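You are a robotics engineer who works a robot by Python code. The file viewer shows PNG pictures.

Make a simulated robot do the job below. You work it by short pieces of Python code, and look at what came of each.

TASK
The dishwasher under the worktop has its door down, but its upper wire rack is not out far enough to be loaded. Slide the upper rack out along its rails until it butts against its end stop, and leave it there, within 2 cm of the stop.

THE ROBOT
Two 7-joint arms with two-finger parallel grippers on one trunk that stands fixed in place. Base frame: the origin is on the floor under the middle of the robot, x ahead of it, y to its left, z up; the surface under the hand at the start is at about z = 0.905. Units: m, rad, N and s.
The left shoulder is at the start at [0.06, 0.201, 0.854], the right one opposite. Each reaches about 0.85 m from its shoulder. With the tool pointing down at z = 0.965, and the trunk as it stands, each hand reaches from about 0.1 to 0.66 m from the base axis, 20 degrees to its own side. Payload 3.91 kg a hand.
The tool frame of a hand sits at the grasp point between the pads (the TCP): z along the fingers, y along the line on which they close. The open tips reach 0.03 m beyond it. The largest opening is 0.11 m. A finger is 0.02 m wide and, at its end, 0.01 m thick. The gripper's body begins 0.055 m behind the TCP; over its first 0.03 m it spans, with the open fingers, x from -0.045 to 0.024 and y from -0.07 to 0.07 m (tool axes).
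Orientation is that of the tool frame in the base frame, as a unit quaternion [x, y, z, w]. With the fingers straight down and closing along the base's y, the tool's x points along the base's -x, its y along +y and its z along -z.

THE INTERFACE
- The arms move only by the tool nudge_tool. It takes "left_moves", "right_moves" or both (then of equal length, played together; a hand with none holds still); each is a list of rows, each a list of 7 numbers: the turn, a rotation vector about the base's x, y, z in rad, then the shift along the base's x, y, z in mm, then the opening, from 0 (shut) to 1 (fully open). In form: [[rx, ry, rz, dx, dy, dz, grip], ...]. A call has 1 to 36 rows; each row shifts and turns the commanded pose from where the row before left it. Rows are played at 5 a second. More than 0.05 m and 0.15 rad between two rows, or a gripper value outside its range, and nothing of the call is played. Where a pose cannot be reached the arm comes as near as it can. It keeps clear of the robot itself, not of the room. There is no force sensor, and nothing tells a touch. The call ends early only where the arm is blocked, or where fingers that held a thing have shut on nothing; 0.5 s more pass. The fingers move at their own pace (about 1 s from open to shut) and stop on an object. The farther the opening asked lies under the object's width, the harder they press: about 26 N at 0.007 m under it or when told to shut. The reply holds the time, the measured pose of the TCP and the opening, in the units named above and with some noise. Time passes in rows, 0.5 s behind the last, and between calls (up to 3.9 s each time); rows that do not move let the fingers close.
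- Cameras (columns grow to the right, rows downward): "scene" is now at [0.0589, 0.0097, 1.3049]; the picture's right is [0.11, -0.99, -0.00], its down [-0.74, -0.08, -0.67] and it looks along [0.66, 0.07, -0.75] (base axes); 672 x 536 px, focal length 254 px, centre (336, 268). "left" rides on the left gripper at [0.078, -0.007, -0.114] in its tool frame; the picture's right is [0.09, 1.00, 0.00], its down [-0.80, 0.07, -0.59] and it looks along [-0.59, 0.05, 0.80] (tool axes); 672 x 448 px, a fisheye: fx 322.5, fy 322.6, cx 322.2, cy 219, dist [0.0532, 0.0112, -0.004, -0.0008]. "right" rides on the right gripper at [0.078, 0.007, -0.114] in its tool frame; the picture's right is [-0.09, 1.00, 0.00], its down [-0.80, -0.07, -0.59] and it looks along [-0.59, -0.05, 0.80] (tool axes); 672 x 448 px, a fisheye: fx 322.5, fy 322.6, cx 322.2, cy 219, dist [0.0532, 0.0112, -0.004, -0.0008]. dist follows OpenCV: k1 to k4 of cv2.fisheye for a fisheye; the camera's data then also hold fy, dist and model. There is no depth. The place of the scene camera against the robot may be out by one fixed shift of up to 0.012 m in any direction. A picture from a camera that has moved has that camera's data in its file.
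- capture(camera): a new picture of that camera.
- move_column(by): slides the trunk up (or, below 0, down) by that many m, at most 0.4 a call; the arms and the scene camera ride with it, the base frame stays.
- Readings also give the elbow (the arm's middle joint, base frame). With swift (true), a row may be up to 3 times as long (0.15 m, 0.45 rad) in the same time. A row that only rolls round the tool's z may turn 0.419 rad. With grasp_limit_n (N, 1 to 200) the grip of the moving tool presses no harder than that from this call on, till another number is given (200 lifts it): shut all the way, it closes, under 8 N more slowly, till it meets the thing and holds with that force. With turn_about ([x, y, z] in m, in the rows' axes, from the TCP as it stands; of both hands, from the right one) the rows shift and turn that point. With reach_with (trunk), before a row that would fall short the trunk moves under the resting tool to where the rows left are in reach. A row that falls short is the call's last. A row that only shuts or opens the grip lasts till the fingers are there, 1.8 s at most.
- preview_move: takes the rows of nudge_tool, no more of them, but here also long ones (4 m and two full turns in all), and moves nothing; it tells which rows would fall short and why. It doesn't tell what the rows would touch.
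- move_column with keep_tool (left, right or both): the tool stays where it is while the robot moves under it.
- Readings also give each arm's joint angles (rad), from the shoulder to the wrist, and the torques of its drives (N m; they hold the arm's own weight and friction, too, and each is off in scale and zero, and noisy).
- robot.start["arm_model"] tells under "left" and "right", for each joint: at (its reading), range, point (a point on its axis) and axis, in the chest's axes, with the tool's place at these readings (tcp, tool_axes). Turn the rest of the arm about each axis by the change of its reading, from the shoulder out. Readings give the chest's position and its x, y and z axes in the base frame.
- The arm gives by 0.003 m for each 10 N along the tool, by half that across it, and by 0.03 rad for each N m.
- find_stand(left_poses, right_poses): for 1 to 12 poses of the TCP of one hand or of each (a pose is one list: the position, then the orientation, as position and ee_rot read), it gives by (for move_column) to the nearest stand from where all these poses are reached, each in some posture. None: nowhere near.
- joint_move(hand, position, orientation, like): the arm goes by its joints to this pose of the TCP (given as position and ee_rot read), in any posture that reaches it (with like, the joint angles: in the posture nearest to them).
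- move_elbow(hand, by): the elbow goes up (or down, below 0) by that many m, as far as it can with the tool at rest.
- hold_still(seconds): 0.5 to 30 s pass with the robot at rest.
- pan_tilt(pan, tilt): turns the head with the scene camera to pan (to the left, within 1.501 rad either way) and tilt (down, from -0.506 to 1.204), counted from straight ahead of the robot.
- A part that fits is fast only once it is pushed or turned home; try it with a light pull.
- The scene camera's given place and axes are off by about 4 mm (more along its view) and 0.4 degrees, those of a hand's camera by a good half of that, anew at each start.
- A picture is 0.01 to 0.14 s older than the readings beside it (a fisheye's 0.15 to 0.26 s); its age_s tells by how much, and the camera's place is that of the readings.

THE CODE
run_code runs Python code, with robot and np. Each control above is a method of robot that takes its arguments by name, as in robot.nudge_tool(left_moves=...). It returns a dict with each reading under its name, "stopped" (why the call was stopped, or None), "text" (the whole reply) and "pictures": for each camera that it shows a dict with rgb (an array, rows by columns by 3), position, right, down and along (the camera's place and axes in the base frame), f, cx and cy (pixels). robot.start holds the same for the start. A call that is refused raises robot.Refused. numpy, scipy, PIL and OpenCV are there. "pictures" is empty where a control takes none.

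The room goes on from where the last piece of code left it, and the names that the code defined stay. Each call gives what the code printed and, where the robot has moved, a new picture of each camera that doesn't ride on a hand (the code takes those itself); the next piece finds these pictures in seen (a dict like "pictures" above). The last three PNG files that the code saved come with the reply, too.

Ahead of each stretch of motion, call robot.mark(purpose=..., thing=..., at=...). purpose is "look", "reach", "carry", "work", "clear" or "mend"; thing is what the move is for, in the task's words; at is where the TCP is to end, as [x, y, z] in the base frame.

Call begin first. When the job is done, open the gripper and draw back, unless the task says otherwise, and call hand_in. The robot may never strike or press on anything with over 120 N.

Request:
begin()

```text
The code runs in /workdir/runs/start0.
t: 0.0
left_position: [0.3845, 0.3382, 0.7856]
left_ee_rot: [0.0, 1.0, 0.001, -0.001]
left_opening: 0.1098
left_joint angles: [0.089, 0.192, -0.18, 1.906, -0.367, 0.984, -0.07]
left_joint torques: [-2.94, -7.81, 2.34, -6.07, 0.22, 0.0, -0.14]
left_elbow: [0.1227, 0.321, 1.1633]
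right_position: [0.4198, -0.3403, 0.9705]
right_ee_rot: [0.0, 1.0, 0.0, -0.001]
right_opening: 0.1098
right_joint angles: [-0.086, 0.143, -0.164, 1.379, -0.326, 1.593, -0.087]
right_joint torques: [-3.16, -7.54, 1.95, -6.3, 0.04, -0.04, 0.02]
right_elbow: [0.1105, -0.3142, 1.1704]
trunk travel left (down, up): [-0.298, 0.292]
chest position: [0.0019, -0.0002, 0.8531]
chest axes: [[1.0, 0.0, -0.0014], [0.0, 1.0, 0.0], [0.0014, 0.0, 1.0]]
head pan, tilt: [0.11, 0.84]
at 0 s; pictures: scene
```

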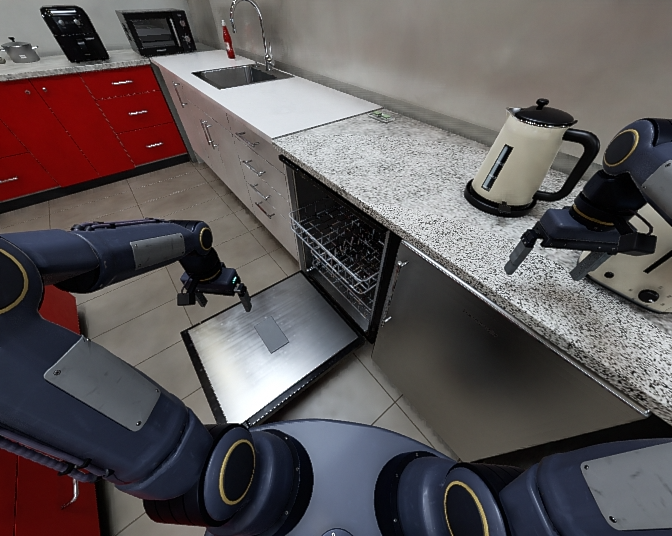

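```python
from PIL import Image
import cv2
print(robot.start.keys())
print(robot.start['arm_model'])
P={}
for c in ['scene','left','right']:
    r=robot.capture(camera=c)
    P[c]=r['pictures'][c]
    print({k:v for k,v in P[c].items() if k!='rgb'})
im=Image.fromarray(P['scene']['rgb'])
im.crop((250,140,430,360)).resize((900,1100),Image.LANCZOS).save('s0.png')
Image.fromarray(P['left']['rgb']).resize((1344,896),Image.LANCZOS).save('l0.png')
Image.fromarray(P['right']['rgb']).save('r0.png')
```

```text
dict_keys(['stopped', 'text', 't', 'left_position', 'left_ee_rot', 'left_opening', 'left_joint angles', 'left_joint torques', 'left_elbow', 'right_position', 'right_ee_rot', 'right_opening', 'right_joint angles', 'right_joint torques', 'right_elbow', 'trunk travel left (down, up)', 'chest position', 'chest axes', 'head pan, tilt', 'pictures', 'arm_model'])
{'left': {'at': [0.08919, 0.19146, -0.17959, 1.90573, -0.36669, 0.98471, -0.06929], 'range': [[-2.25147, 2.25147], [-1.46608, 2.05949], [-2.56563, 2.56563], [0.03491, 2.6529], [-2.86234, 2.86234], [-2.00713, 2.00713], [-3.00197, 3.00197]], 'point': [[0.059, 0.1462, -0.1509], [0.0588, 0.2014, 0.0003], [0.0779, 0.2371, 0.0933], [0.1225, 0.3205, 0.3101], [0.2055, 0.3263, 0.2551], [0.3821, 0.3385, 0.138], [0.3822, 0.3385, 0.068]], 'axis': [[-0.0013, 0.3429, 0.9394], [-0.0886, 0.9356, -0.3416], [-0.1883, -0.3525, -0.9167], [-0.2618, 0.9176, -0.2991], [-0.8321, -0.0576, 0.5517], [-0.0691, 0.9976, 0.0], [-0.0017, -0.0001, 1.0]], 'slides': [False, False, False, False, False, False, False], 'tcp': [0.3824, 0.3385, -0.067], 'tool_axes': [[-1.0, 0.0001, -0.0017], [0.0001, 1.0, 0.0001], [0.0017, 0.0001, -1.0]]}, 'right': {'at': [-0.08639, 0.14294, -0.16336, 1.37846, -0.32585, 1.59314, -0.08709], 'range': [[-2.25147, 2.25147], [-1.46608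, 2.05949], [-2.56563, 2.56563], [0.03491, 2.6529], [-2.86234, 2.86234], [-2.00713, 2.00713], [-3.00197, 3.00197]], 'point': [[0.059, -0.1462, -0.1509], [0.0588, -0.2014, 0.0003], [0.0731, -0.2347, 0.095], [0.1063, -0.3122, 0.3161], [0.2057, -0.3209, 0.3185], [0.417, -0.3394, 0.3236], [0.4172, -0.3394, 0.2536]], 'axis': [[0.0013, 0.3429, -0.9394], [-0.0867, 0.9359, 0.3415], [0.1406, -0.3279, 0.9342], [0.0748, 0.9444, 0.3202], [0.9959, -0.0871, 0.0242], [0.0871, 0.9962, 0.0002], [0.0019, 0.0001, -1.0]], 'slides': [False, False, False, False, False, False, False], 'tcp': [0.4174, -0.3394, 0.1186], 'tool_axes': [[-1.0, 0.0001, -0.0019], [0.0001, 1.0, 0.0001], [0.0019, 0.0001, -1.0]]}}
{'position': array([0.0589, 0.0097, 1.3049]), 'right': array([ 1.100e-01, -9.939e-01, -1.000e-04]), 'down': array([-0.7406, -0.0819, -0.667 ]), 'along': array([ 0.6629,  0.0735, -0.7451]), 'f': 253.6, 'cx': 336.0, 'cy': 268.0, 'age_s': 0.039}
{'position': array([0.3066, 0.333 , 0.8989]), 'right': array([-8.87e-02,  9.96e-01,  4.00e-04]), 'down': array([0.8014, 0.0711, 0.5939]), 'along': array([ 0.5915,  0.053 , -0.8045]), 'f': 322.5, 'cx': 322.2, 'cy': 219.0, 'fy': 322.6, 'dist': array([ 0.0532,  0.0112, -0.004 , -0.0008]), 'model': 'fisheye', 'age_s': 0.155}
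{'position': array([ 0.342 , -0.3333,  1.0861]), 'right': array([ 8.90e-02,  9.96e-01, -2.00e-04]), 'down': array([ 0.8017, -0.0716,  0.5935]), 'along': array([ 0.5911, -0.053 , -0.8048]), 'f': 322.5, 'cx': 322.2, 'cy': 219.0, 'fy': 322.6, 'dist': array([ 0.0532,  0.0112, -0.004 , -0.0008]), 'model': 'fisheye', 'age_s': 0.243}
at 0 s; pictures: s0.png, l0.png, r0.png
```

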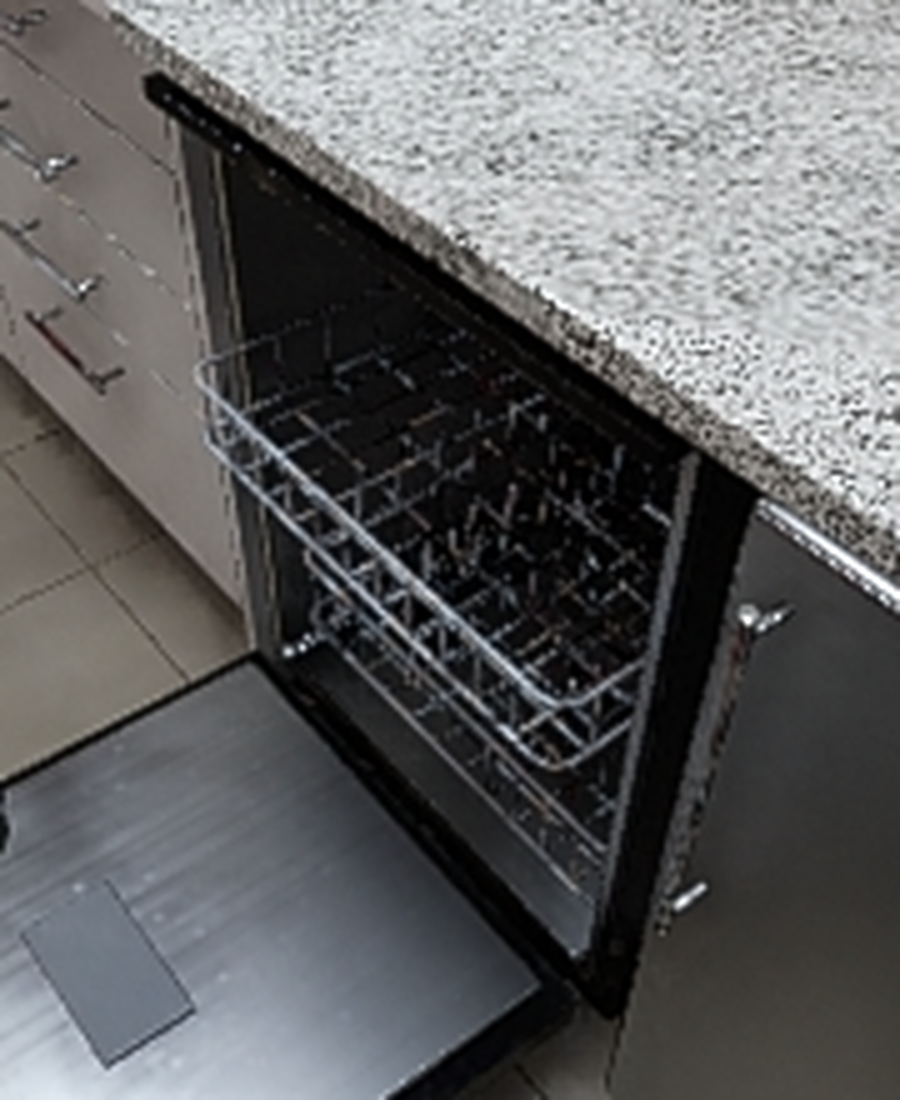

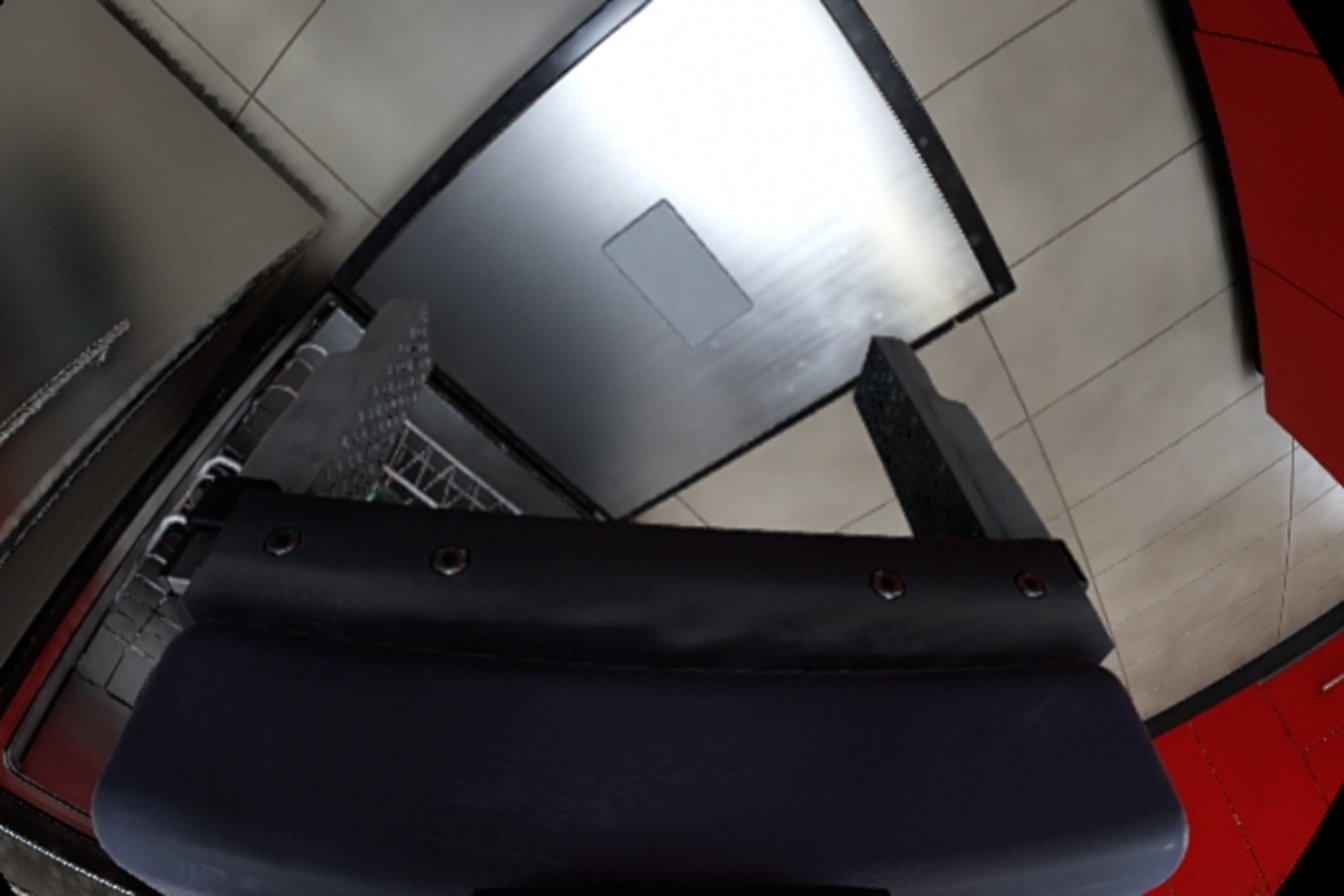

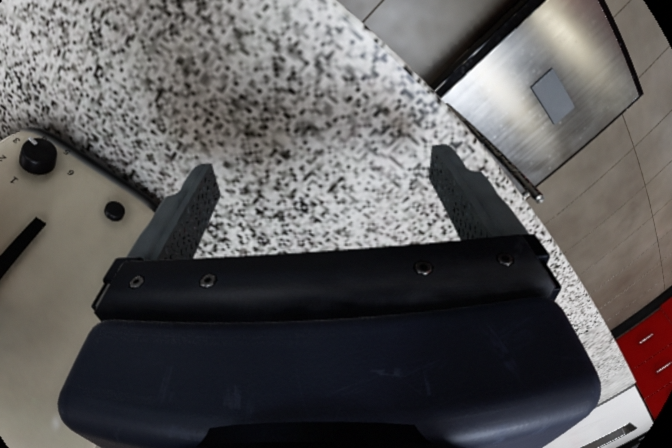

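```python
def ray(p,u,v):
    if p.get('model')=='fisheye':
        K=np.array([[p['f'],0,p['cx']],[0,p['fy'],p['cy']],[0,0,1.]])
        xd=np.array([(u-p['cx'])/p['f'],(v-p['cy'])/p['fy']]); td=np.linalg.norm(xd); th=td
        k=p['dist']
        for _ in range(30): th=td/(1+k[0]*th**2+k[1]*th**4+k[2]*th**6+k[3]*th**8)
        d=np.sin(th)*(xd[0]*p['right']+xd[1]*p['down'])/max(td,1e-9)+np.cos(th)*p['along']
    else:
        d=(u-p['cx'])/p['f']*p['right']+(v-p['cy'])/p['f']*p['down']+p['along']
    return np.array(p['position']),d/np.linalg.norm(d)
def proj(p,X):
    d=np.array(X)-p['position']; x,y,z=d@p['right'],d@p['down'],d@p['along']
    if p.get('model')=='fisheye':
        r=np.hypot(x,y); th=np.arctan2(r,z);k=p['dist']
        td=th*(1+k[0]*th**2+k[1]*th**4+k[2]*th**6+k[3]*th**8)
        return np.array([p['cx']+p['f']*td*x/r,p['cy']+p['fy']*td*y/r])
    return np.array([p['cx']+p['f']*x/z,p['cy']+p['f']*y/z])
def atz(p,u,v,z):
    o,d=ray(p,u,v); return o+d*(z-o[2])/d[2]
def tri(*rs):
    A=np.zeros((3,3));b=np.zeros(3)
    for o,d in rs:
        M=np.eye(3)-np.outer(d,d);A+=M;b+=M@o
    X=np.linalg.solve(A,b)
    return X.round(4),[round(float(np.linalg.norm(np.cross(X-o,d))),4) for o,d in rs]
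S=P['scene'];L=P['left'];R=P['right']
for uv in [(273,141),(340,185),(400,229),(500,298),(672,415)]: print(uv,atz(S,*uv,0.905))
print('door far outer',tri(ray(S,181,332),ray(L,507,145)))
print('door far hinge',tri(ray(S,301,271),ray(L,308,261)))
print('patch',tri(ray(S,271.5,353),ray(L,332,99.5)),tri(ray(S,288.5,342),ray(L,301,124)),tri(ray(S,254.5,327),ray(L,376,153)),tri(ray(S,271.5,316),ray(L,347,173)))
# average several frames
fr=[robot.capture(camera='scene')['pictures']['scene']['rgb'].astype(float) for _ in range(8)]
av=np.mean(fr,0)
g=(255*(av/255)**0.7).astype(np.uint8)
Image.fromarray(g).crop((270,180,400,320)).resize((1040,1120),Image.BICUBIC).save('s0.png')
Image.fromarray(g).resize((1344,1072),Image.BICUBIC).save('s1.png')
```

```text
(273, 141) [1.03805882 0.36131886 0.905     ]
(340, 185) [0.74743087 0.07394208 0.905     ]
(400, 229) [ 0.55962508 -0.09282289  0.905     ]
(500, 298) [ 0.37259415 -0.27124106  0.905     ]
(672, 415) [ 0.19292899 -0.44635952  0.905     ]
door far outer (array([0.5216, 0.7652, 0.2724]), [0.0074, 0.0074])
door far hinge (array([1.1081, 0.354 , 0.0678]), [0.0005, 0.0005])
patch (array([0.5188, 0.3723, 0.1374]), [0.0064, 0.0064]) (array([0.5864, 0.3042, 0.1338]), [0.0035, 0.0035]) (array([0.663 , 0.5104, 0.101 ]), [0.0045, 0.0045]) (array([0.7369, 0.4404, 0.0975]), [0.0067, 0.0067])
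at 0 s; pictures: s0.png, s1.png
```

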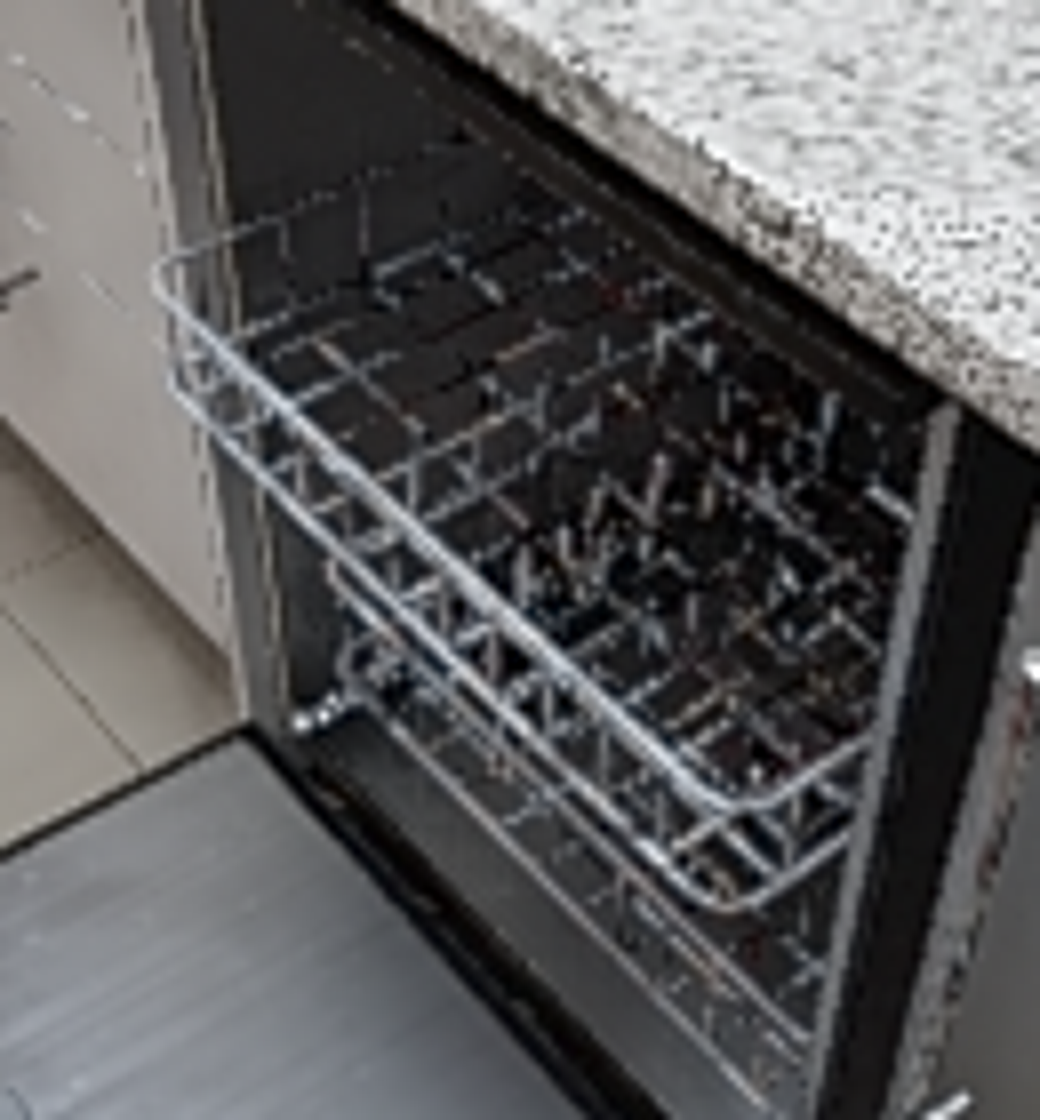

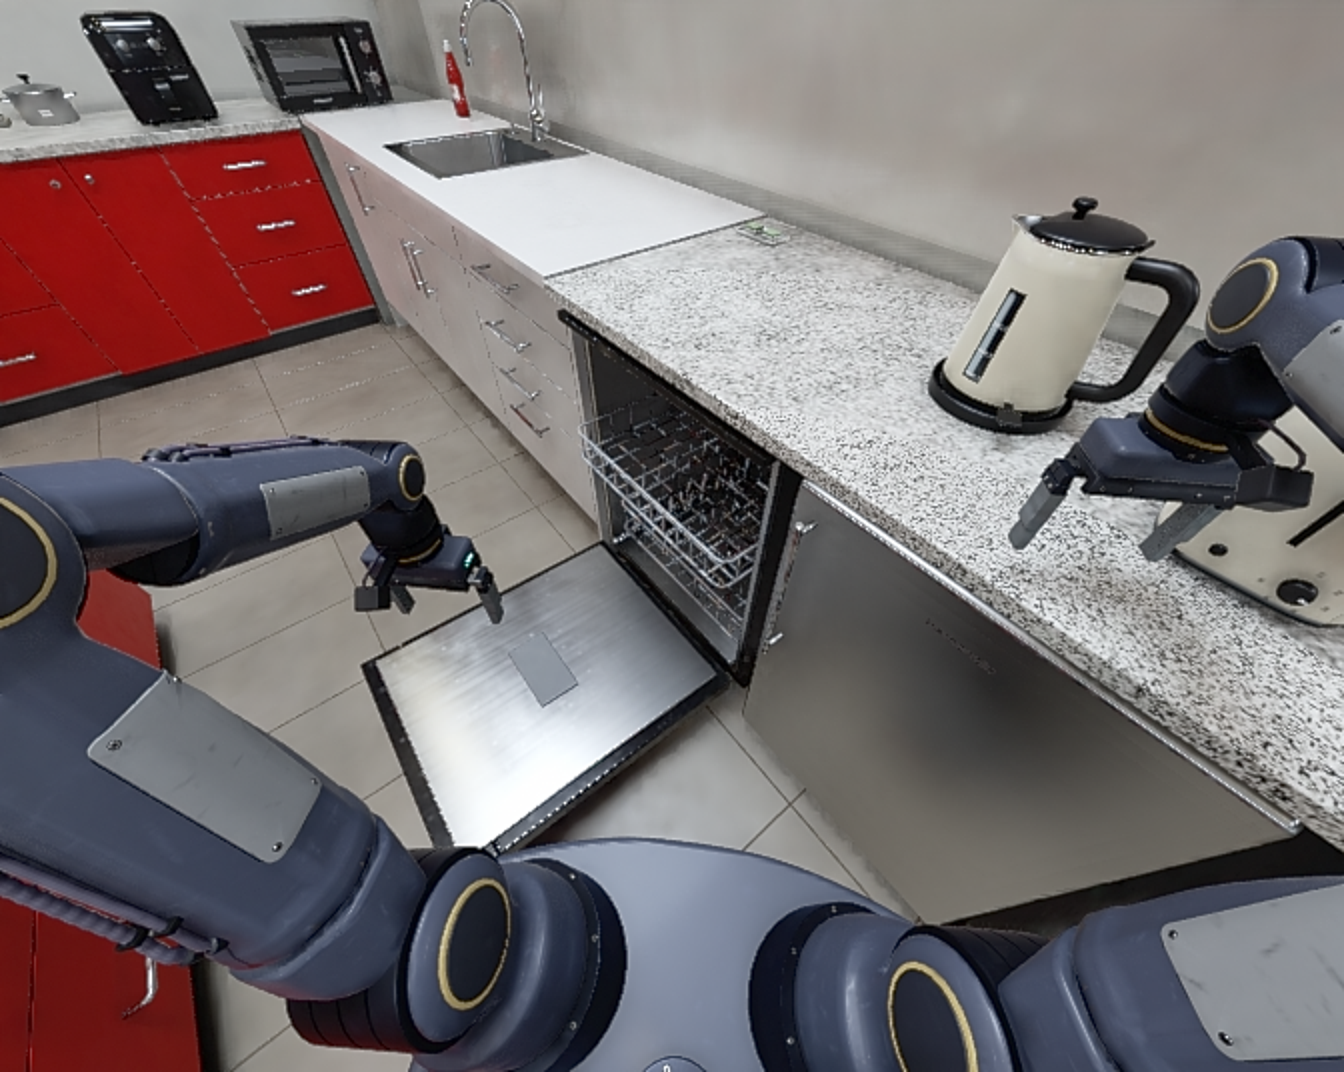

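```python
def avg(c,n=5):
    ps=[robot.capture(camera=c)['pictures'][c] for _ in range(n)]
    p=dict(ps[-1]); p['rgb']=np.mean([q['rgb'].astype(float) for q in ps],0).astype(np.uint8)
    for k in ['position','right','down','along']: p[k]=np.mean([q[k] for q in ps],0)
    return p
def crop(p,box,s,name,gam=0.7):
    g=(255*(p['rgb']/255.)**gam).astype(np.uint8)
    im=Image.fromarray(g).crop(box); im=im.resize((im.width*s,im.height*s),Image.BICUBIC); im.save(name); return im
L=avg('left');S=avg('scene')
crop(L,(0,120,280,448),4,'l0.png')
for uv in [(150,58),(272,139),(400,229),(500,298),(672,415)]: print(uv,atz(S,*uv,0.905))
for z in [0.55,0.6,0.65,0.7]:
    a=atz(S,270+185/8-.5,180+318/8-.5,z);b=atz(S,270+705/8-.5,180+793/8-.5,z)
    print(z,a,b,np.degrees(np.arctan2(*(a-b)[[1,0]])),np.linalg.norm(a-b))
print(atz(S,279,157,0.86),atz(S,395,233,0.86))
```

```text
(150, 58) [2.53984403 1.81575216 0.905     ]
(272, 139) [1.05608112 0.37037607 0.905     ]
(400, 229) [ 0.55962508 -0.09282289  0.905     ]
(500, 298) [ 0.37259415 -0.27124106  0.905     ]
(672, 415) [ 0.19292899 -0.44635952  0.905     ]
0.55 [1.02133745 0.32694713 0.55      ] [ 0.68509274 -0.00463845  0.55      ] 44.600282072336014 0.4722388187350664
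0.6 [0.95759142 0.3059346  0.6       ] [ 0.64361753 -0.00368876  0.6       ] 44.60028207233603 0.4409605819662846
0.65 [0.8938454  0.28492208 0.65      ] [ 0.60214232 -0.00273907  0.65      ] 44.600282072336036 0.40968234519750285
0.7 [0.83009938 0.26390955 0.7       ] [ 0.56066711 -0.00178938  0.7       ] 44.600282072336036 0.3784041084287212
[1.00374875 0.33639381 0.86      ] [ 0.59756303 -0.09005299  0.86      ]
at 0 s; pictures: l0.png
```

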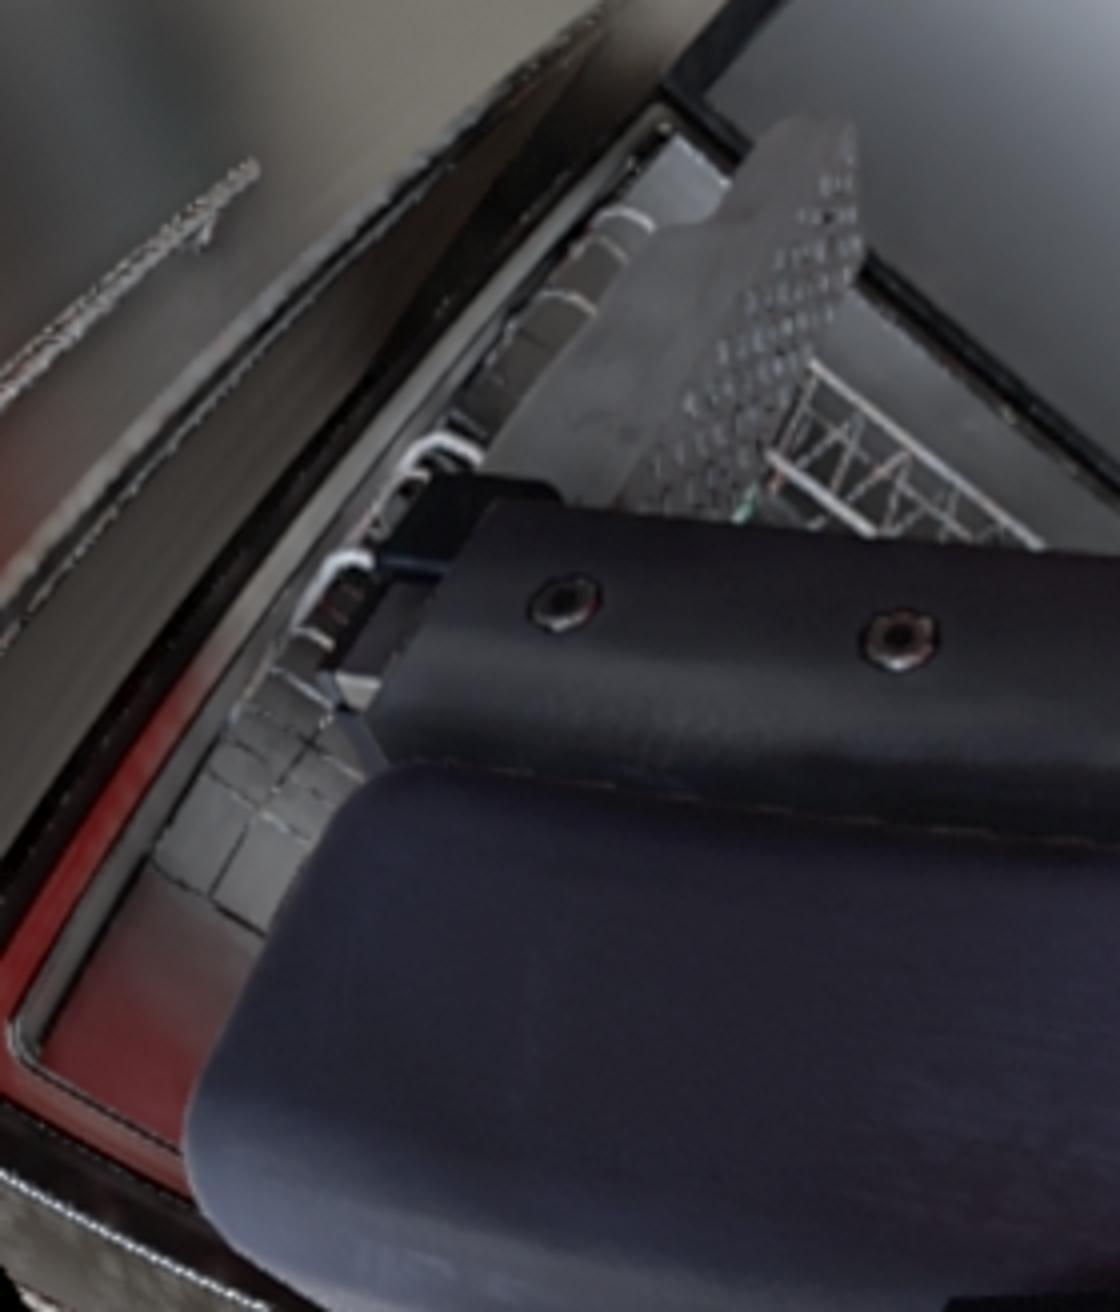

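```python
ang=np.radians(44.0)
t=np.array([np.cos(ang),np.sin(ang),0]);n=np.array([-np.sin(ang),np.cos(ang),0]);Z=np.array([0,0,1.])
B=np.array([t,n,Z])
def cp(box,s,x,y): return (box[0]+(x+.5)/s-.5,box[1]+(y+.5)/s-.5)
for a,b in [((738,806),(342,556)),((720,905),(432,438))]:
    X,e=tri(ray(S,*cp((270,180),8,*a)),ray(L,*cp((0,120),4,*b)));print(X,e,B@X)
X,e=tri(ray(S,*cp((270,180),8,945,410)),ray(L,*cp((0,120),4,15,1040)));print('opening corner',X,e,B@X)
print('edge',B@atz(S,400,229,.905))
for z in (0.6,0.62,0.64):
  print(z,B@atz(S,*cp((270,180),8,160,280),z),B@atz(S,*cp((270,180),8,738,806),z),B@atz(S,*cp((270,180),8,450,565),z))
print('hand',B@robot.start['left_position'],'shoulder',B@np.array([0.06,0.201,0.854]))
```

```text
[ 0.6509 -0.0196  0.5838] [0.0001, 0.0001] [ 0.45460297 -0.46625219  0.5838    ]
[ 0.6497 -0.0167  0.5083] [0.0002, 0.0002] [ 0.45575427 -0.46333252  0.5083    ]
opening corner [ 0.6954 -0.0813  0.7926] [0.0057, 0.0057] [ 0.44375317 -0.54154776  0.7926    ]
edge [ 0.3380804  -0.45551944  0.905     ]
0.6 [ 0.94005162 -0.45218956  0.6       ] [ 0.44535986 -0.45647207  0.6       ] [ 0.64864549 -0.4456481   0.6       ]
0.62 [ 0.91477302 -0.44032257  0.62      ] [ 0.43411705 -0.44448358  0.62      ] [ 0.6316349  -0.43396672  0.62      ]
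0.64 [ 0.88949442 -0.42845559  0.64      ] [ 0.42287425 -0.43249509  0.64      ] [ 0.61462431 -0.42228534  0.64      ]
hand [ 0.51151961 -0.02381542  0.7856    ] shoulder [0.18278672 0.1029078  0.854     ]
at 0 s; pictures: none, as the robot has not moved
```

```python
from scipy.spatial.transform import Rotation as Rot
def atn(p,u,v,nn):
    o,d=ray(p,u,v); return o+d*(nn-o@n)/(d@n)
for a in [(215,395),(255,440),(300,480),(345,520),(395,570),(443,600),(492,650),(548,705),(605,755),(660,820)]:
    print(a,(B@atn(S,*cp((270,180),8,*a),-0.455)).round(3))
def ori(tilt,lean):
    tl=np.radians(tilt);z=-np.cos(tl)*Z-np.sin(tl)*n;x=-t;y=np.cross(z,x)
    le=np.radians(lean); z2=np.cos(le)*z+np.sin(le)*t; x2=np.cross(y,z2)
    return Rot.from_matrix(np.array([x2,y,z2]).T)
p0=np.array(robot.start['left_position']);R0=Rot.from_quat(robot.start['left_ee_rot'])
for tt,tilt,lean in [(0.70,55,0),(0.70,55,15),(0.68,55,10),(0.68,55,15),(0.65,55,0),(0.63,55,0),(0.63,55,10),(0.6,55,0)]:
    Rg=ori(tilt,lean);G=B.T@np.array([tt,-0.455,0.585]);pre=G-0.09*Rg.as_matrix()[:,2]
    rows=[[*(Rg*R0.inv()).as_rotvec(),*((pre-p0)*1000),0.5],[0,0,0,*((G-pre)*1000),0.5],[0,0,0,*(n*450),0.5]]
    r=robot.preview_move(left_moves=rows);print(tt,tilt,lean,r['text'])
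```

```text
(215, 395) [ 0.898 -0.455  0.542]
(255, 440) [ 0.855 -0.455  0.536]
(300, 480) [ 0.808 -0.455  0.539]
(345, 520) [ 0.762 -0.455  0.542]
(395, 570) [ 0.715 -0.455  0.54 ]
(443, 600) [ 0.67  -0.455  0.553]
(492, 650) [ 0.628 -0.455  0.55 ]
(548, 705) [ 0.581 -0.455  0.549]
(605, 755) [ 0.536 -0.455  0.552]
(660, 820) [ 0.494 -0.455  0.543]
0.7 55 0 left hand would fall short: row 2 (row 2: joint 4 at its end (1 is at the shoulder); short by 0.02 m and 0.0 rad; another posture of the arm reaches the last pose; with reach_with the robot looks for a place from which the rows are in reach)
0.7 55 15 every row is in reach
0.68 55 10 every row is in reach
0.68 55 15 every row is in reach
0.65 55 0 every row is in reach
0.63 55 0 every row is in reach
0.63 55 10 every row is in reach
0.6 55 0 every row is in reach
at 0 s; pictures: scene
```

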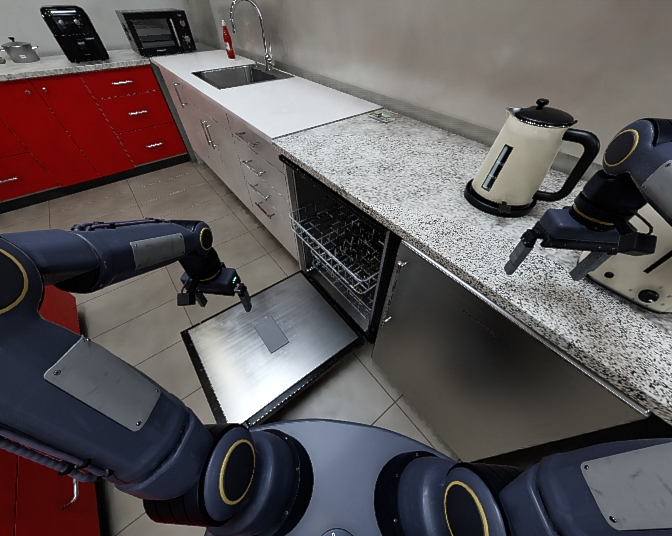

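```python
cmd={'p':p0.copy(),'R':R0,'g':1.0}
def go(p,Rn=None,g=None,N=10,ease=True,**kw):
    Rn=cmd['R'] if Rn is None else Rn; g=cmd['g'] if g is None else g
    s=np.linspace(0,1,N+1)
    if ease: s=0.5-0.5*np.cos(np.pi*s)
    rv=(Rn*cmd['R'].inv()).as_rotvec();dp=(np.array(p)-cmd['p'])*1000
    rows=[[*map(float,rv*(s[i+1]-s[i])),*map(float,dp*(s[i+1]-s[i])),float(np.clip(cmd['g']+(g-cmd['g'])*s[i+1],0,1))] for i in range(N)]
    r=robot.nudge_tool(left_moves=rows,**kw)
    cmd.update(p=np.array(p),R=Rn,g=g); rep(r); return r
def rep(r):
    print('stopped',r['stopped'],'tnz',(B@r['left_position']).round(4),'err mm',(B@(r['left_position']-cmd['p'])*1000).round(1),'rot',(Rot.from_quat(r['left_ee_rot'])*cmd['R'].inv()).as_rotvec().round(3),'open',r['left_opening'])
    print('  q',r['left_joint angles'],'tau',r['left_joint torques'],'elbow',r['left_elbow'],'right',r['right_position'])
Rg=ori(52,10);G=B.T@np.array([0.649,-0.455,0.585]);pre=G-0.09*Rg.as_matrix()[:,2]
robot.mark(purpose='reach',thing='upper rack',at=G.tolist())
r=go(pre,Rg,0.42,N=13)
print(r['pictures'].keys())
L1=avg('left');S1=avg('scene')
crop(L1,(0,0,672,448),2,'l1.png');crop(S1,(240,180,400,320),7,'s1.png')
```

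```text
stopped None tnz [ 0.6347 -0.3852  0.639 ] err mm [ 1.3 -0.  -0.6] rot [-0.     0.001  0.003] open 0.0469
  q [0.347, 1.155, 0.37, 1.199, 0.436, 0.166, -0.003] tau [-7.72, -18.3, 4.83, -4.73, 0.38, -0.11, -0.09] elbow [0.352, 0.3457, 0.9492] right [0.4198, -0.3405, 0.9708]
dict_keys([])
at 3 s; pictures: scene, l1.png, s1.png
```

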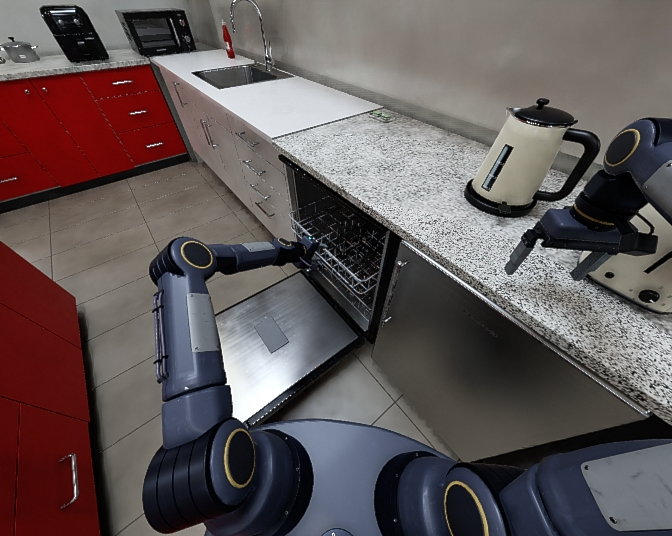

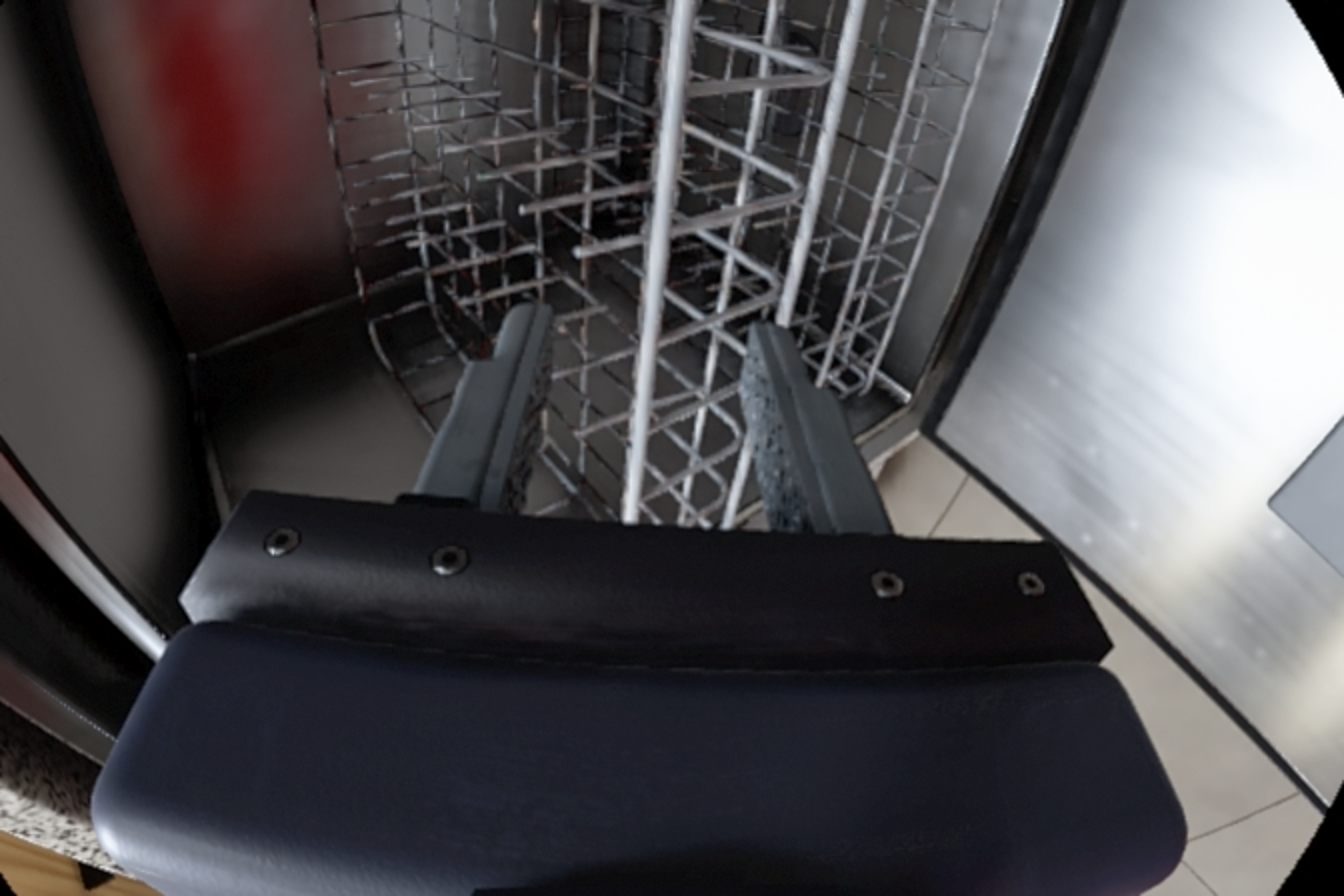

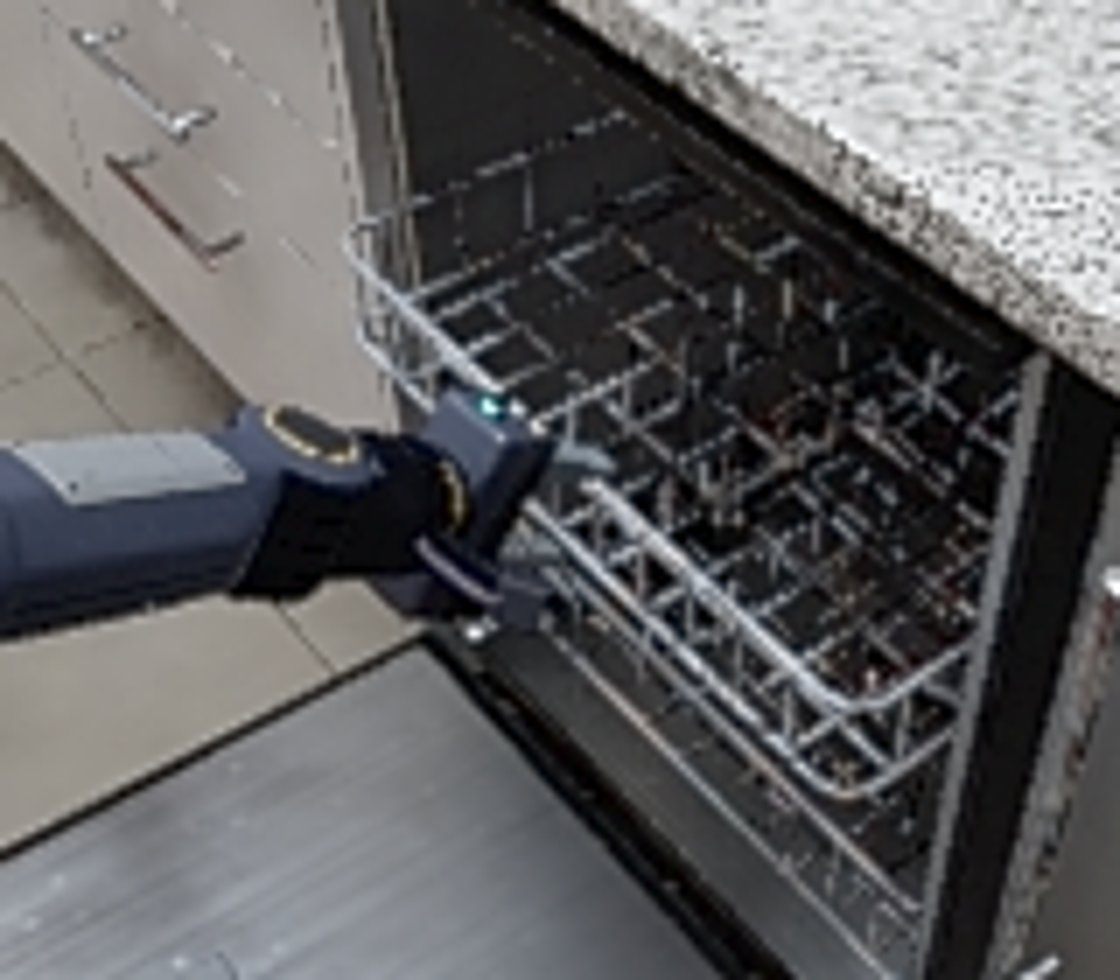

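```python
def line2(p,uv):
    o,d=ray(p,*uv);return (B@o)[1:],(B@d)[1:]
def cross2(a,b):
    s=np.linalg.solve(np.array([a[1],-b[1]]).T,b[0]-a[0]);return a[0]+s[0]*a[1]
c2=lambda x,y:cp((0,0),2,x,y)
for l in [(683,10),(672,120),(659,240),(645,380),(631,510)]:
    print('top',l,[cross2(line2(L1,c2(*l)),line2(S,cp((270,180),8,*s))).round(4) for s in [(185,318),(450,568),(705,793)]])
for l in [(855,10),(822,170),(786,310)]:
    print('bot',l,[cross2(line2(L1,c2(*l)),line2(S,cp((270,180),8,*s))).round(4) for s in [(290,510),(470,688),(650,852)]])
for l in [(690,90),(668,230),(655,346),(650,404),(645,430)]:
    print('upr top',l,(B@atn(L1,*c2(*l),-0.455)).round(4))
for l in [(826,80),(796,197),(772,297),(745,385)]:
    print('upr bot',l,(B@atn(L1,*c2(*l),-0.455)).round(4))
crop(L1,(240,0,450,280),4,'l1.png')
```

```text
top (683, 10) [array([-0.4574,  0.5789]), array([-0.4559,  0.5802]), array([-0.4673,  0.5703])]
top (672, 120) [array([-0.4583,  0.5775]), array([-0.4567,  0.5788]), array([-0.4682,  0.5688])]
top (659, 240) [array([-0.4587,  0.5766]), array([-0.4572,  0.578 ]), array([-0.4687,  0.5679])]
top (645, 380) [array([-0.4601,  0.5743]), array([-0.4586,  0.5757]), array([-0.4702,  0.5653])]
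top (631, 510) [array([-0.4611,  0.5726]), array([-0.4595,  0.574 ]), array([-0.4712,  0.5636])]
bot (855, 10) [array([-0.4578,  0.499 ]), array([-0.4555,  0.5023]), array([-0.4764,  0.4727])]
bot (822, 170) [array([-0.4654,  0.4847]), array([-0.4629,  0.4883]), array([-0.4853,  0.456 ])]
bot (786, 310) [array([-0.4672,  0.4812]), array([-0.4647,  0.4848]), array([-0.4874,  0.4519])]
upr top (690, 90) [ 0.5932 -0.455   0.5747]
upr top (668, 230) [ 0.6406 -0.455   0.5765]
upr top (655, 346) [ 0.6902 -0.455   0.5758]
upr top (650, 404) [ 0.7212 -0.455   0.5746]
upr top (645, 430) [ 0.7361 -0.455   0.5755]
upr bot (826, 80) [ 0.5936 -0.455   0.5107]
upr bot (796, 197) [ 0.6408 -0.455   0.5122]
upr bot (772, 297) [ 0.6887 -0.455   0.5117]
upr bot (745, 385) [ 0.7385 -0.455   0.515 ]
at 3 s; pictures: l1.png
```

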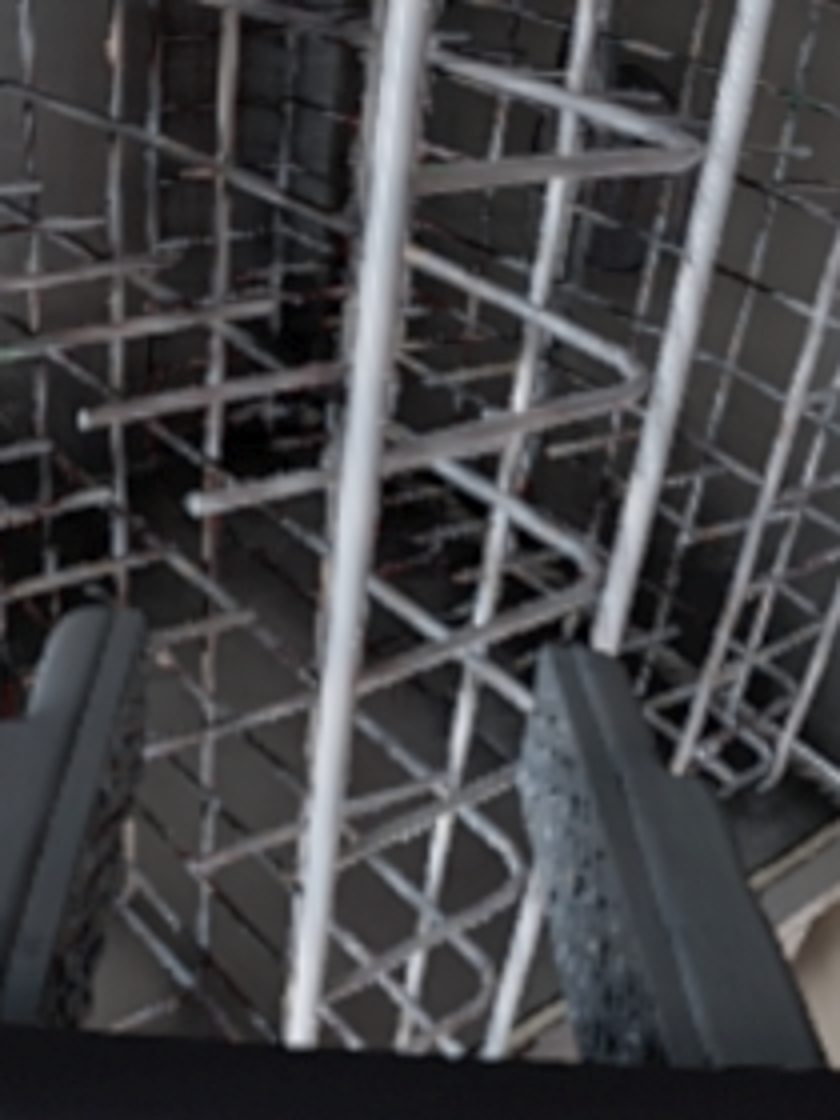

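```python
c4=lambda x,y:cp((240,0),4,x,y)
for b,tp in [((535,343),(85,418)),((515,434),(195,505)),((470,650),(145,752)),((450,778),(195,870))]:
    X=B@atz(L1,*c4(*b),0.505);print(X.round(3),(B@atn(L1,*c4(*tp),X[1])).round(3))
print('back top wire',[(B@atz(L1,*c2(*l),0.58)).round(3) for l in [(313,10),(335,160),(362,290)]])
print('front top wire',[(B@atz(L1,*c2(*l),0.58)).round(4) for l in [(683,10),(672,120),(659,240),(645,380),(631,510)]])
M=Rg.as_matrix();pp=np.array(r['left_position'])
for sgn in (-1,1):
    uv=proj(S1,pp+0.03*M[:,2]+sgn*0.027*M[:,1]);print((uv-np.array([240,180])+.5)*7, proj(L1,pp+0.03*M[:,2]+sgn*0.0235*M[:,1]+0.01*M[:,0])*2)
print('lower rack top',cross2(line2(L1,c2(888,170)),line2(S,cp((270,180),8,700,935))),'bottom',cross2(line2(L1,c2(945,180)),line2(S,cp((270,180),8,600,935))))
```

```text
[ 0.645 -0.489  0.505] [ 0.639 -0.489  0.612]
[ 0.668 -0.489  0.505] [ 0.663 -0.489  0.589]
[ 0.729 -0.49   0.505] [ 0.72 -0.49  0.6 ]
[ 0.772 -0.488  0.505] [ 0.762 -0.488  0.588]
back top wire [array([ 0.633, -0.941,  0.58 ]), array([ 0.781, -0.945,  0.58 ]), array([ 0.933, -0.939,  0.58 ])]
front top wire [array([ 0.5695, -0.4561,  0.58  ]), array([ 0.6022, -0.4554,  0.58  ]), array([ 0.6435, -0.4549,  0.58  ]), array([ 0.7045, -0.4537,  0.58  ]), array([ 0.787 , -0.4528,  0.58  ])]
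[580.47835327 463.97506019] [554.16282154 302.42764798]
[534.72284372 545.47465979] [744.95733887 317.86423834]
lower rack top [-0.72061414 -0.02841891] bottom [-0.27021118  0.79943863]
at 3 s; pictures: none, as the robot has not moved
```

```python
from PIL import ImageDraw
box=(295,225,345,280);im=crop(S1,box,18,'s1.png',0.55);d=ImageDraw.Draw(im)
for sgn in (-1,1):
    pts=[tuple((proj(S1,pp+zz*M[:,2]+sgn*yy*M[:,1]+xx*M[:,0])-np.array(box[:2])+.5)*18) for xx,yy,zz in [(.01,.0285,-.03),(.01,.0285,.03),(-.01,.0285,.03),(-.01,.0285,-.03)]]
    d.line(pts,fill='red')
c=(proj(S1,L1['position'])-np.array(box[:2])+.5)*18;d.ellipse([c[0]-5,c[1]-5,c[0]+5,c[1]+5],outline='yellow')
im.save('s1.png');crop(S,box,18,'s0.png',0.55)
X,e=tri(ray(L,*c2(615,521)),ray(L1,*c2(925,435)));print('hinge corner',B@X,e,proj(S,X),cp((270,180),8,247,728))
X,e=tri(ray(L,*c2(694,346)),ray(L1,*c2(1268,503)));print('patch',B@X,e,proj(S,X),c2(543,632))
```

```text
hinge corner [ 0.99415856 -0.47154428  0.1389    ] [0.0054, 0.0054] [298.06306889 271.4666816 ] (300.4375, 270.5625)
patch [ 0.80275226 -0.17382408  0.156     ] [0.0003, 0.0003] [268.314598   317.95221049] (271.25, 315.75)
at 3 s; pictures: s1.png, s0.png
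```

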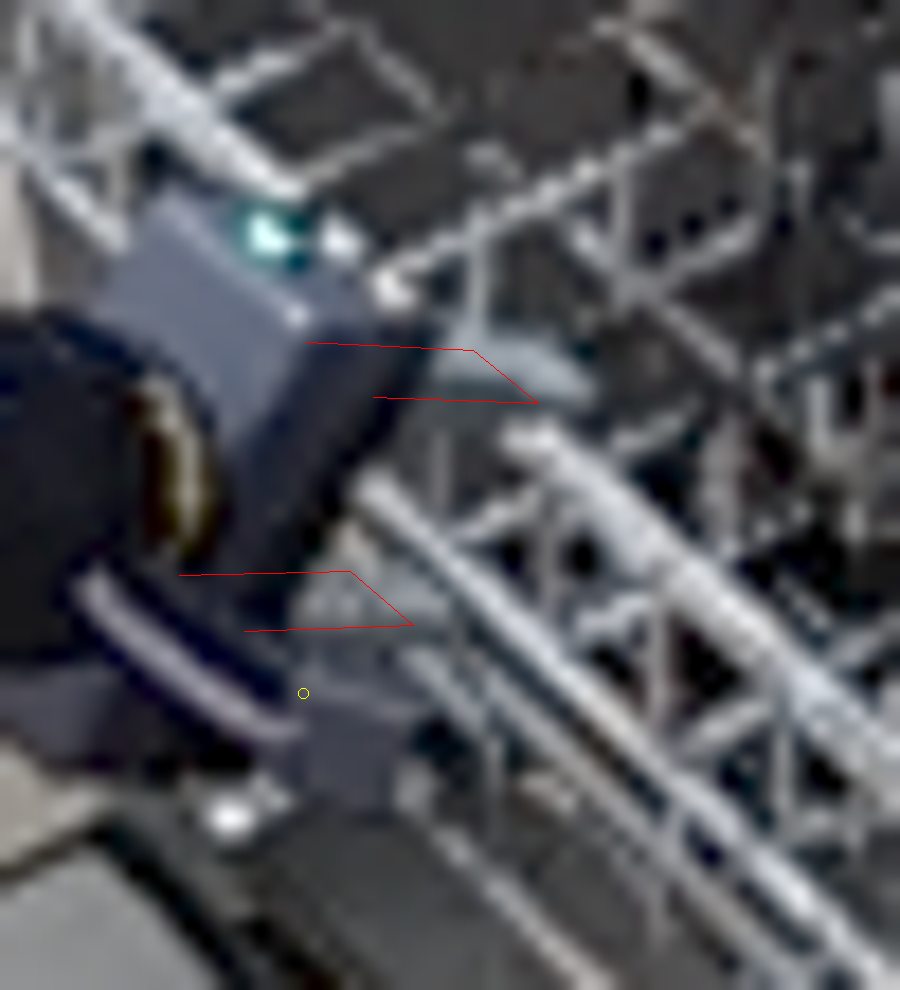

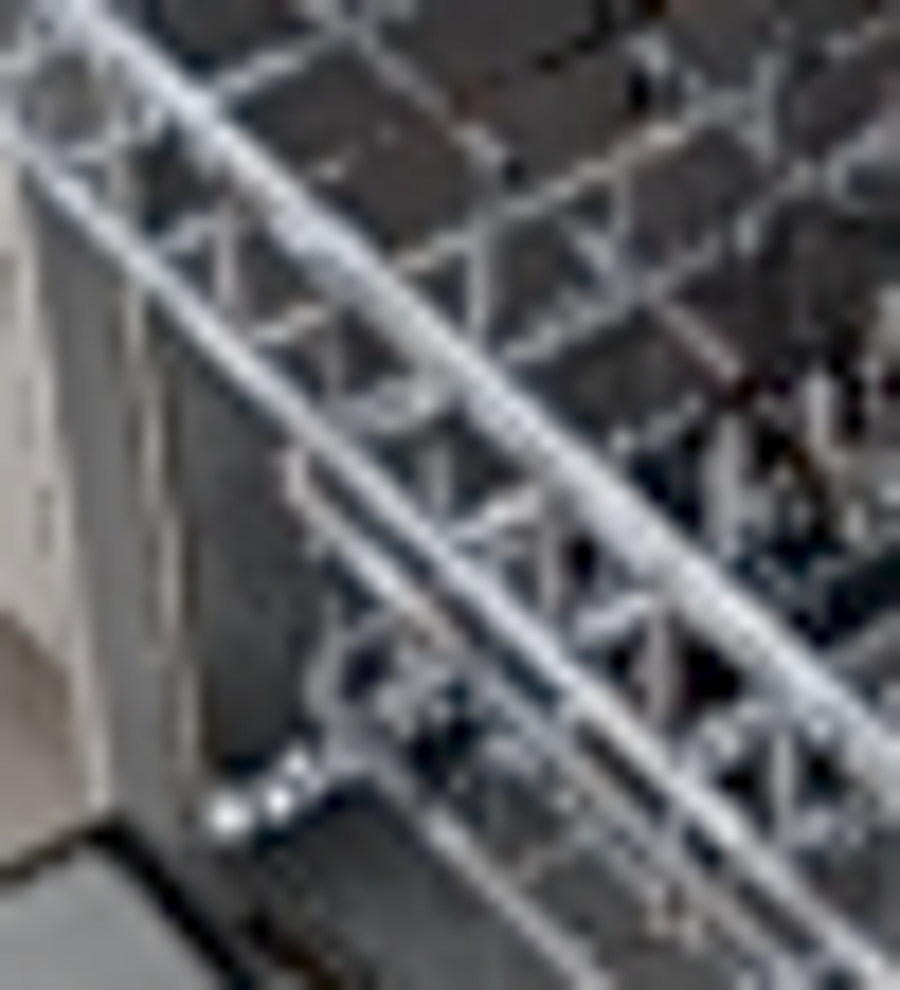

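```python
def fix(p):
    q=dict(p);q['cx']=p['cx']+3.1;q['cy']=p['cy']-0.9;return q
Sc=fix(S)
W=cross2(line2(L1,c2(655,280)),line2(Sc,cp(box,18,640,530)));print(W)
print([(B@atn(L1,*c2(*l),W[0]-0.002)).round(4) for l in [(690,90),(668,230),(655,346),(645,430)]])
print([(B@atn(Sc,*cp(box,18,*l),W[0]-0.002)).round(4) for l in [(783,770),(658,670),(548,570),(440,480)]])
print([(B@atz(Sc,*cp((270,180),8,*s),W[1])).round(4) for s in [(160,280),(185,318),(450,568),(705,793),(738,806)]])
print([(B@atz(L1,*c2(*l),W[1])).round(4) for l in [(683,10),(659,240),(631,510),(313,10),(335,160),(362,290)]])
print([(B@atz(Sc,*uv,0.905)).round(3) for uv in [(150,58),(272,139),(400,229),(500,298),(672,415)]])
```

```text
[-0.43564478  0.5967213 ]
[array([ 0.5867, -0.4376,  0.5906]), array([ 0.6283, -0.4376,  0.5922]), array([ 0.6719, -0.4376,  0.5916]), array([ 0.7122, -0.4376,  0.5913])]
[array([ 0.5789, -0.4376,  0.5596]), array([ 0.6252, -0.4376,  0.5524]), array([ 0.668 , -0.4376,  0.55  ]), array([ 0.7123, -0.4376,  0.5445])]
[array([ 0.947 , -0.4393,  0.5967]), array([ 0.9076, -0.4325,  0.5967]), array([ 0.6531, -0.4335,  0.5967]), array([ 0.4656, -0.4401,  0.5967]), array([ 0.4509, -0.4469,  0.5967])]
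[array([ 0.5655, -0.437 ,  0.5967]), array([ 0.6296, -0.4359,  0.5967]), array([ 0.7541, -0.4341,  0.5967]), array([ 0.621 , -0.8578,  0.5967]), array([ 0.7491, -0.861 ,  0.5967]), array([ 0.8808, -0.8554,  0.5967])]
[array([ 3.063, -0.43 ,  0.905]), array([ 1.017, -0.454,  0.905]), array([ 0.34 , -0.447,  0.905]), array([ 0.082, -0.447,  0.905]), array([-0.169, -0.45 ,  0.905])]
at 3 s; pictures: none, as the robot has not moved
```

```python
G=B.T@np.array([0.646,-0.435,0.5975])
robot.mark(purpose='reach',thing='upper rack',at=G.tolist())
r=go(G,N=5)
L2=avg('left',3);crop(L2,(0,0,672,448),2,'l1.png')
```

```text
stopped None tnz [ 0.6451 -0.4335  0.5961] err mm [-0.9  1.5 -1.4] rot [-0.     0.     0.005] open 0.0469
  q [0.248, 1.347, 0.298, 0.92, 0.436, 0.234, 0.044] tau [-7.38, -18.81, 4.38, -4.65, 0.42, -0.19, -0.13] elbow [0.3817, 0.3011, 0.8972] right [0.4198, -0.3406, 0.9708]
at 5 s; pictures: scene, l1.png
```

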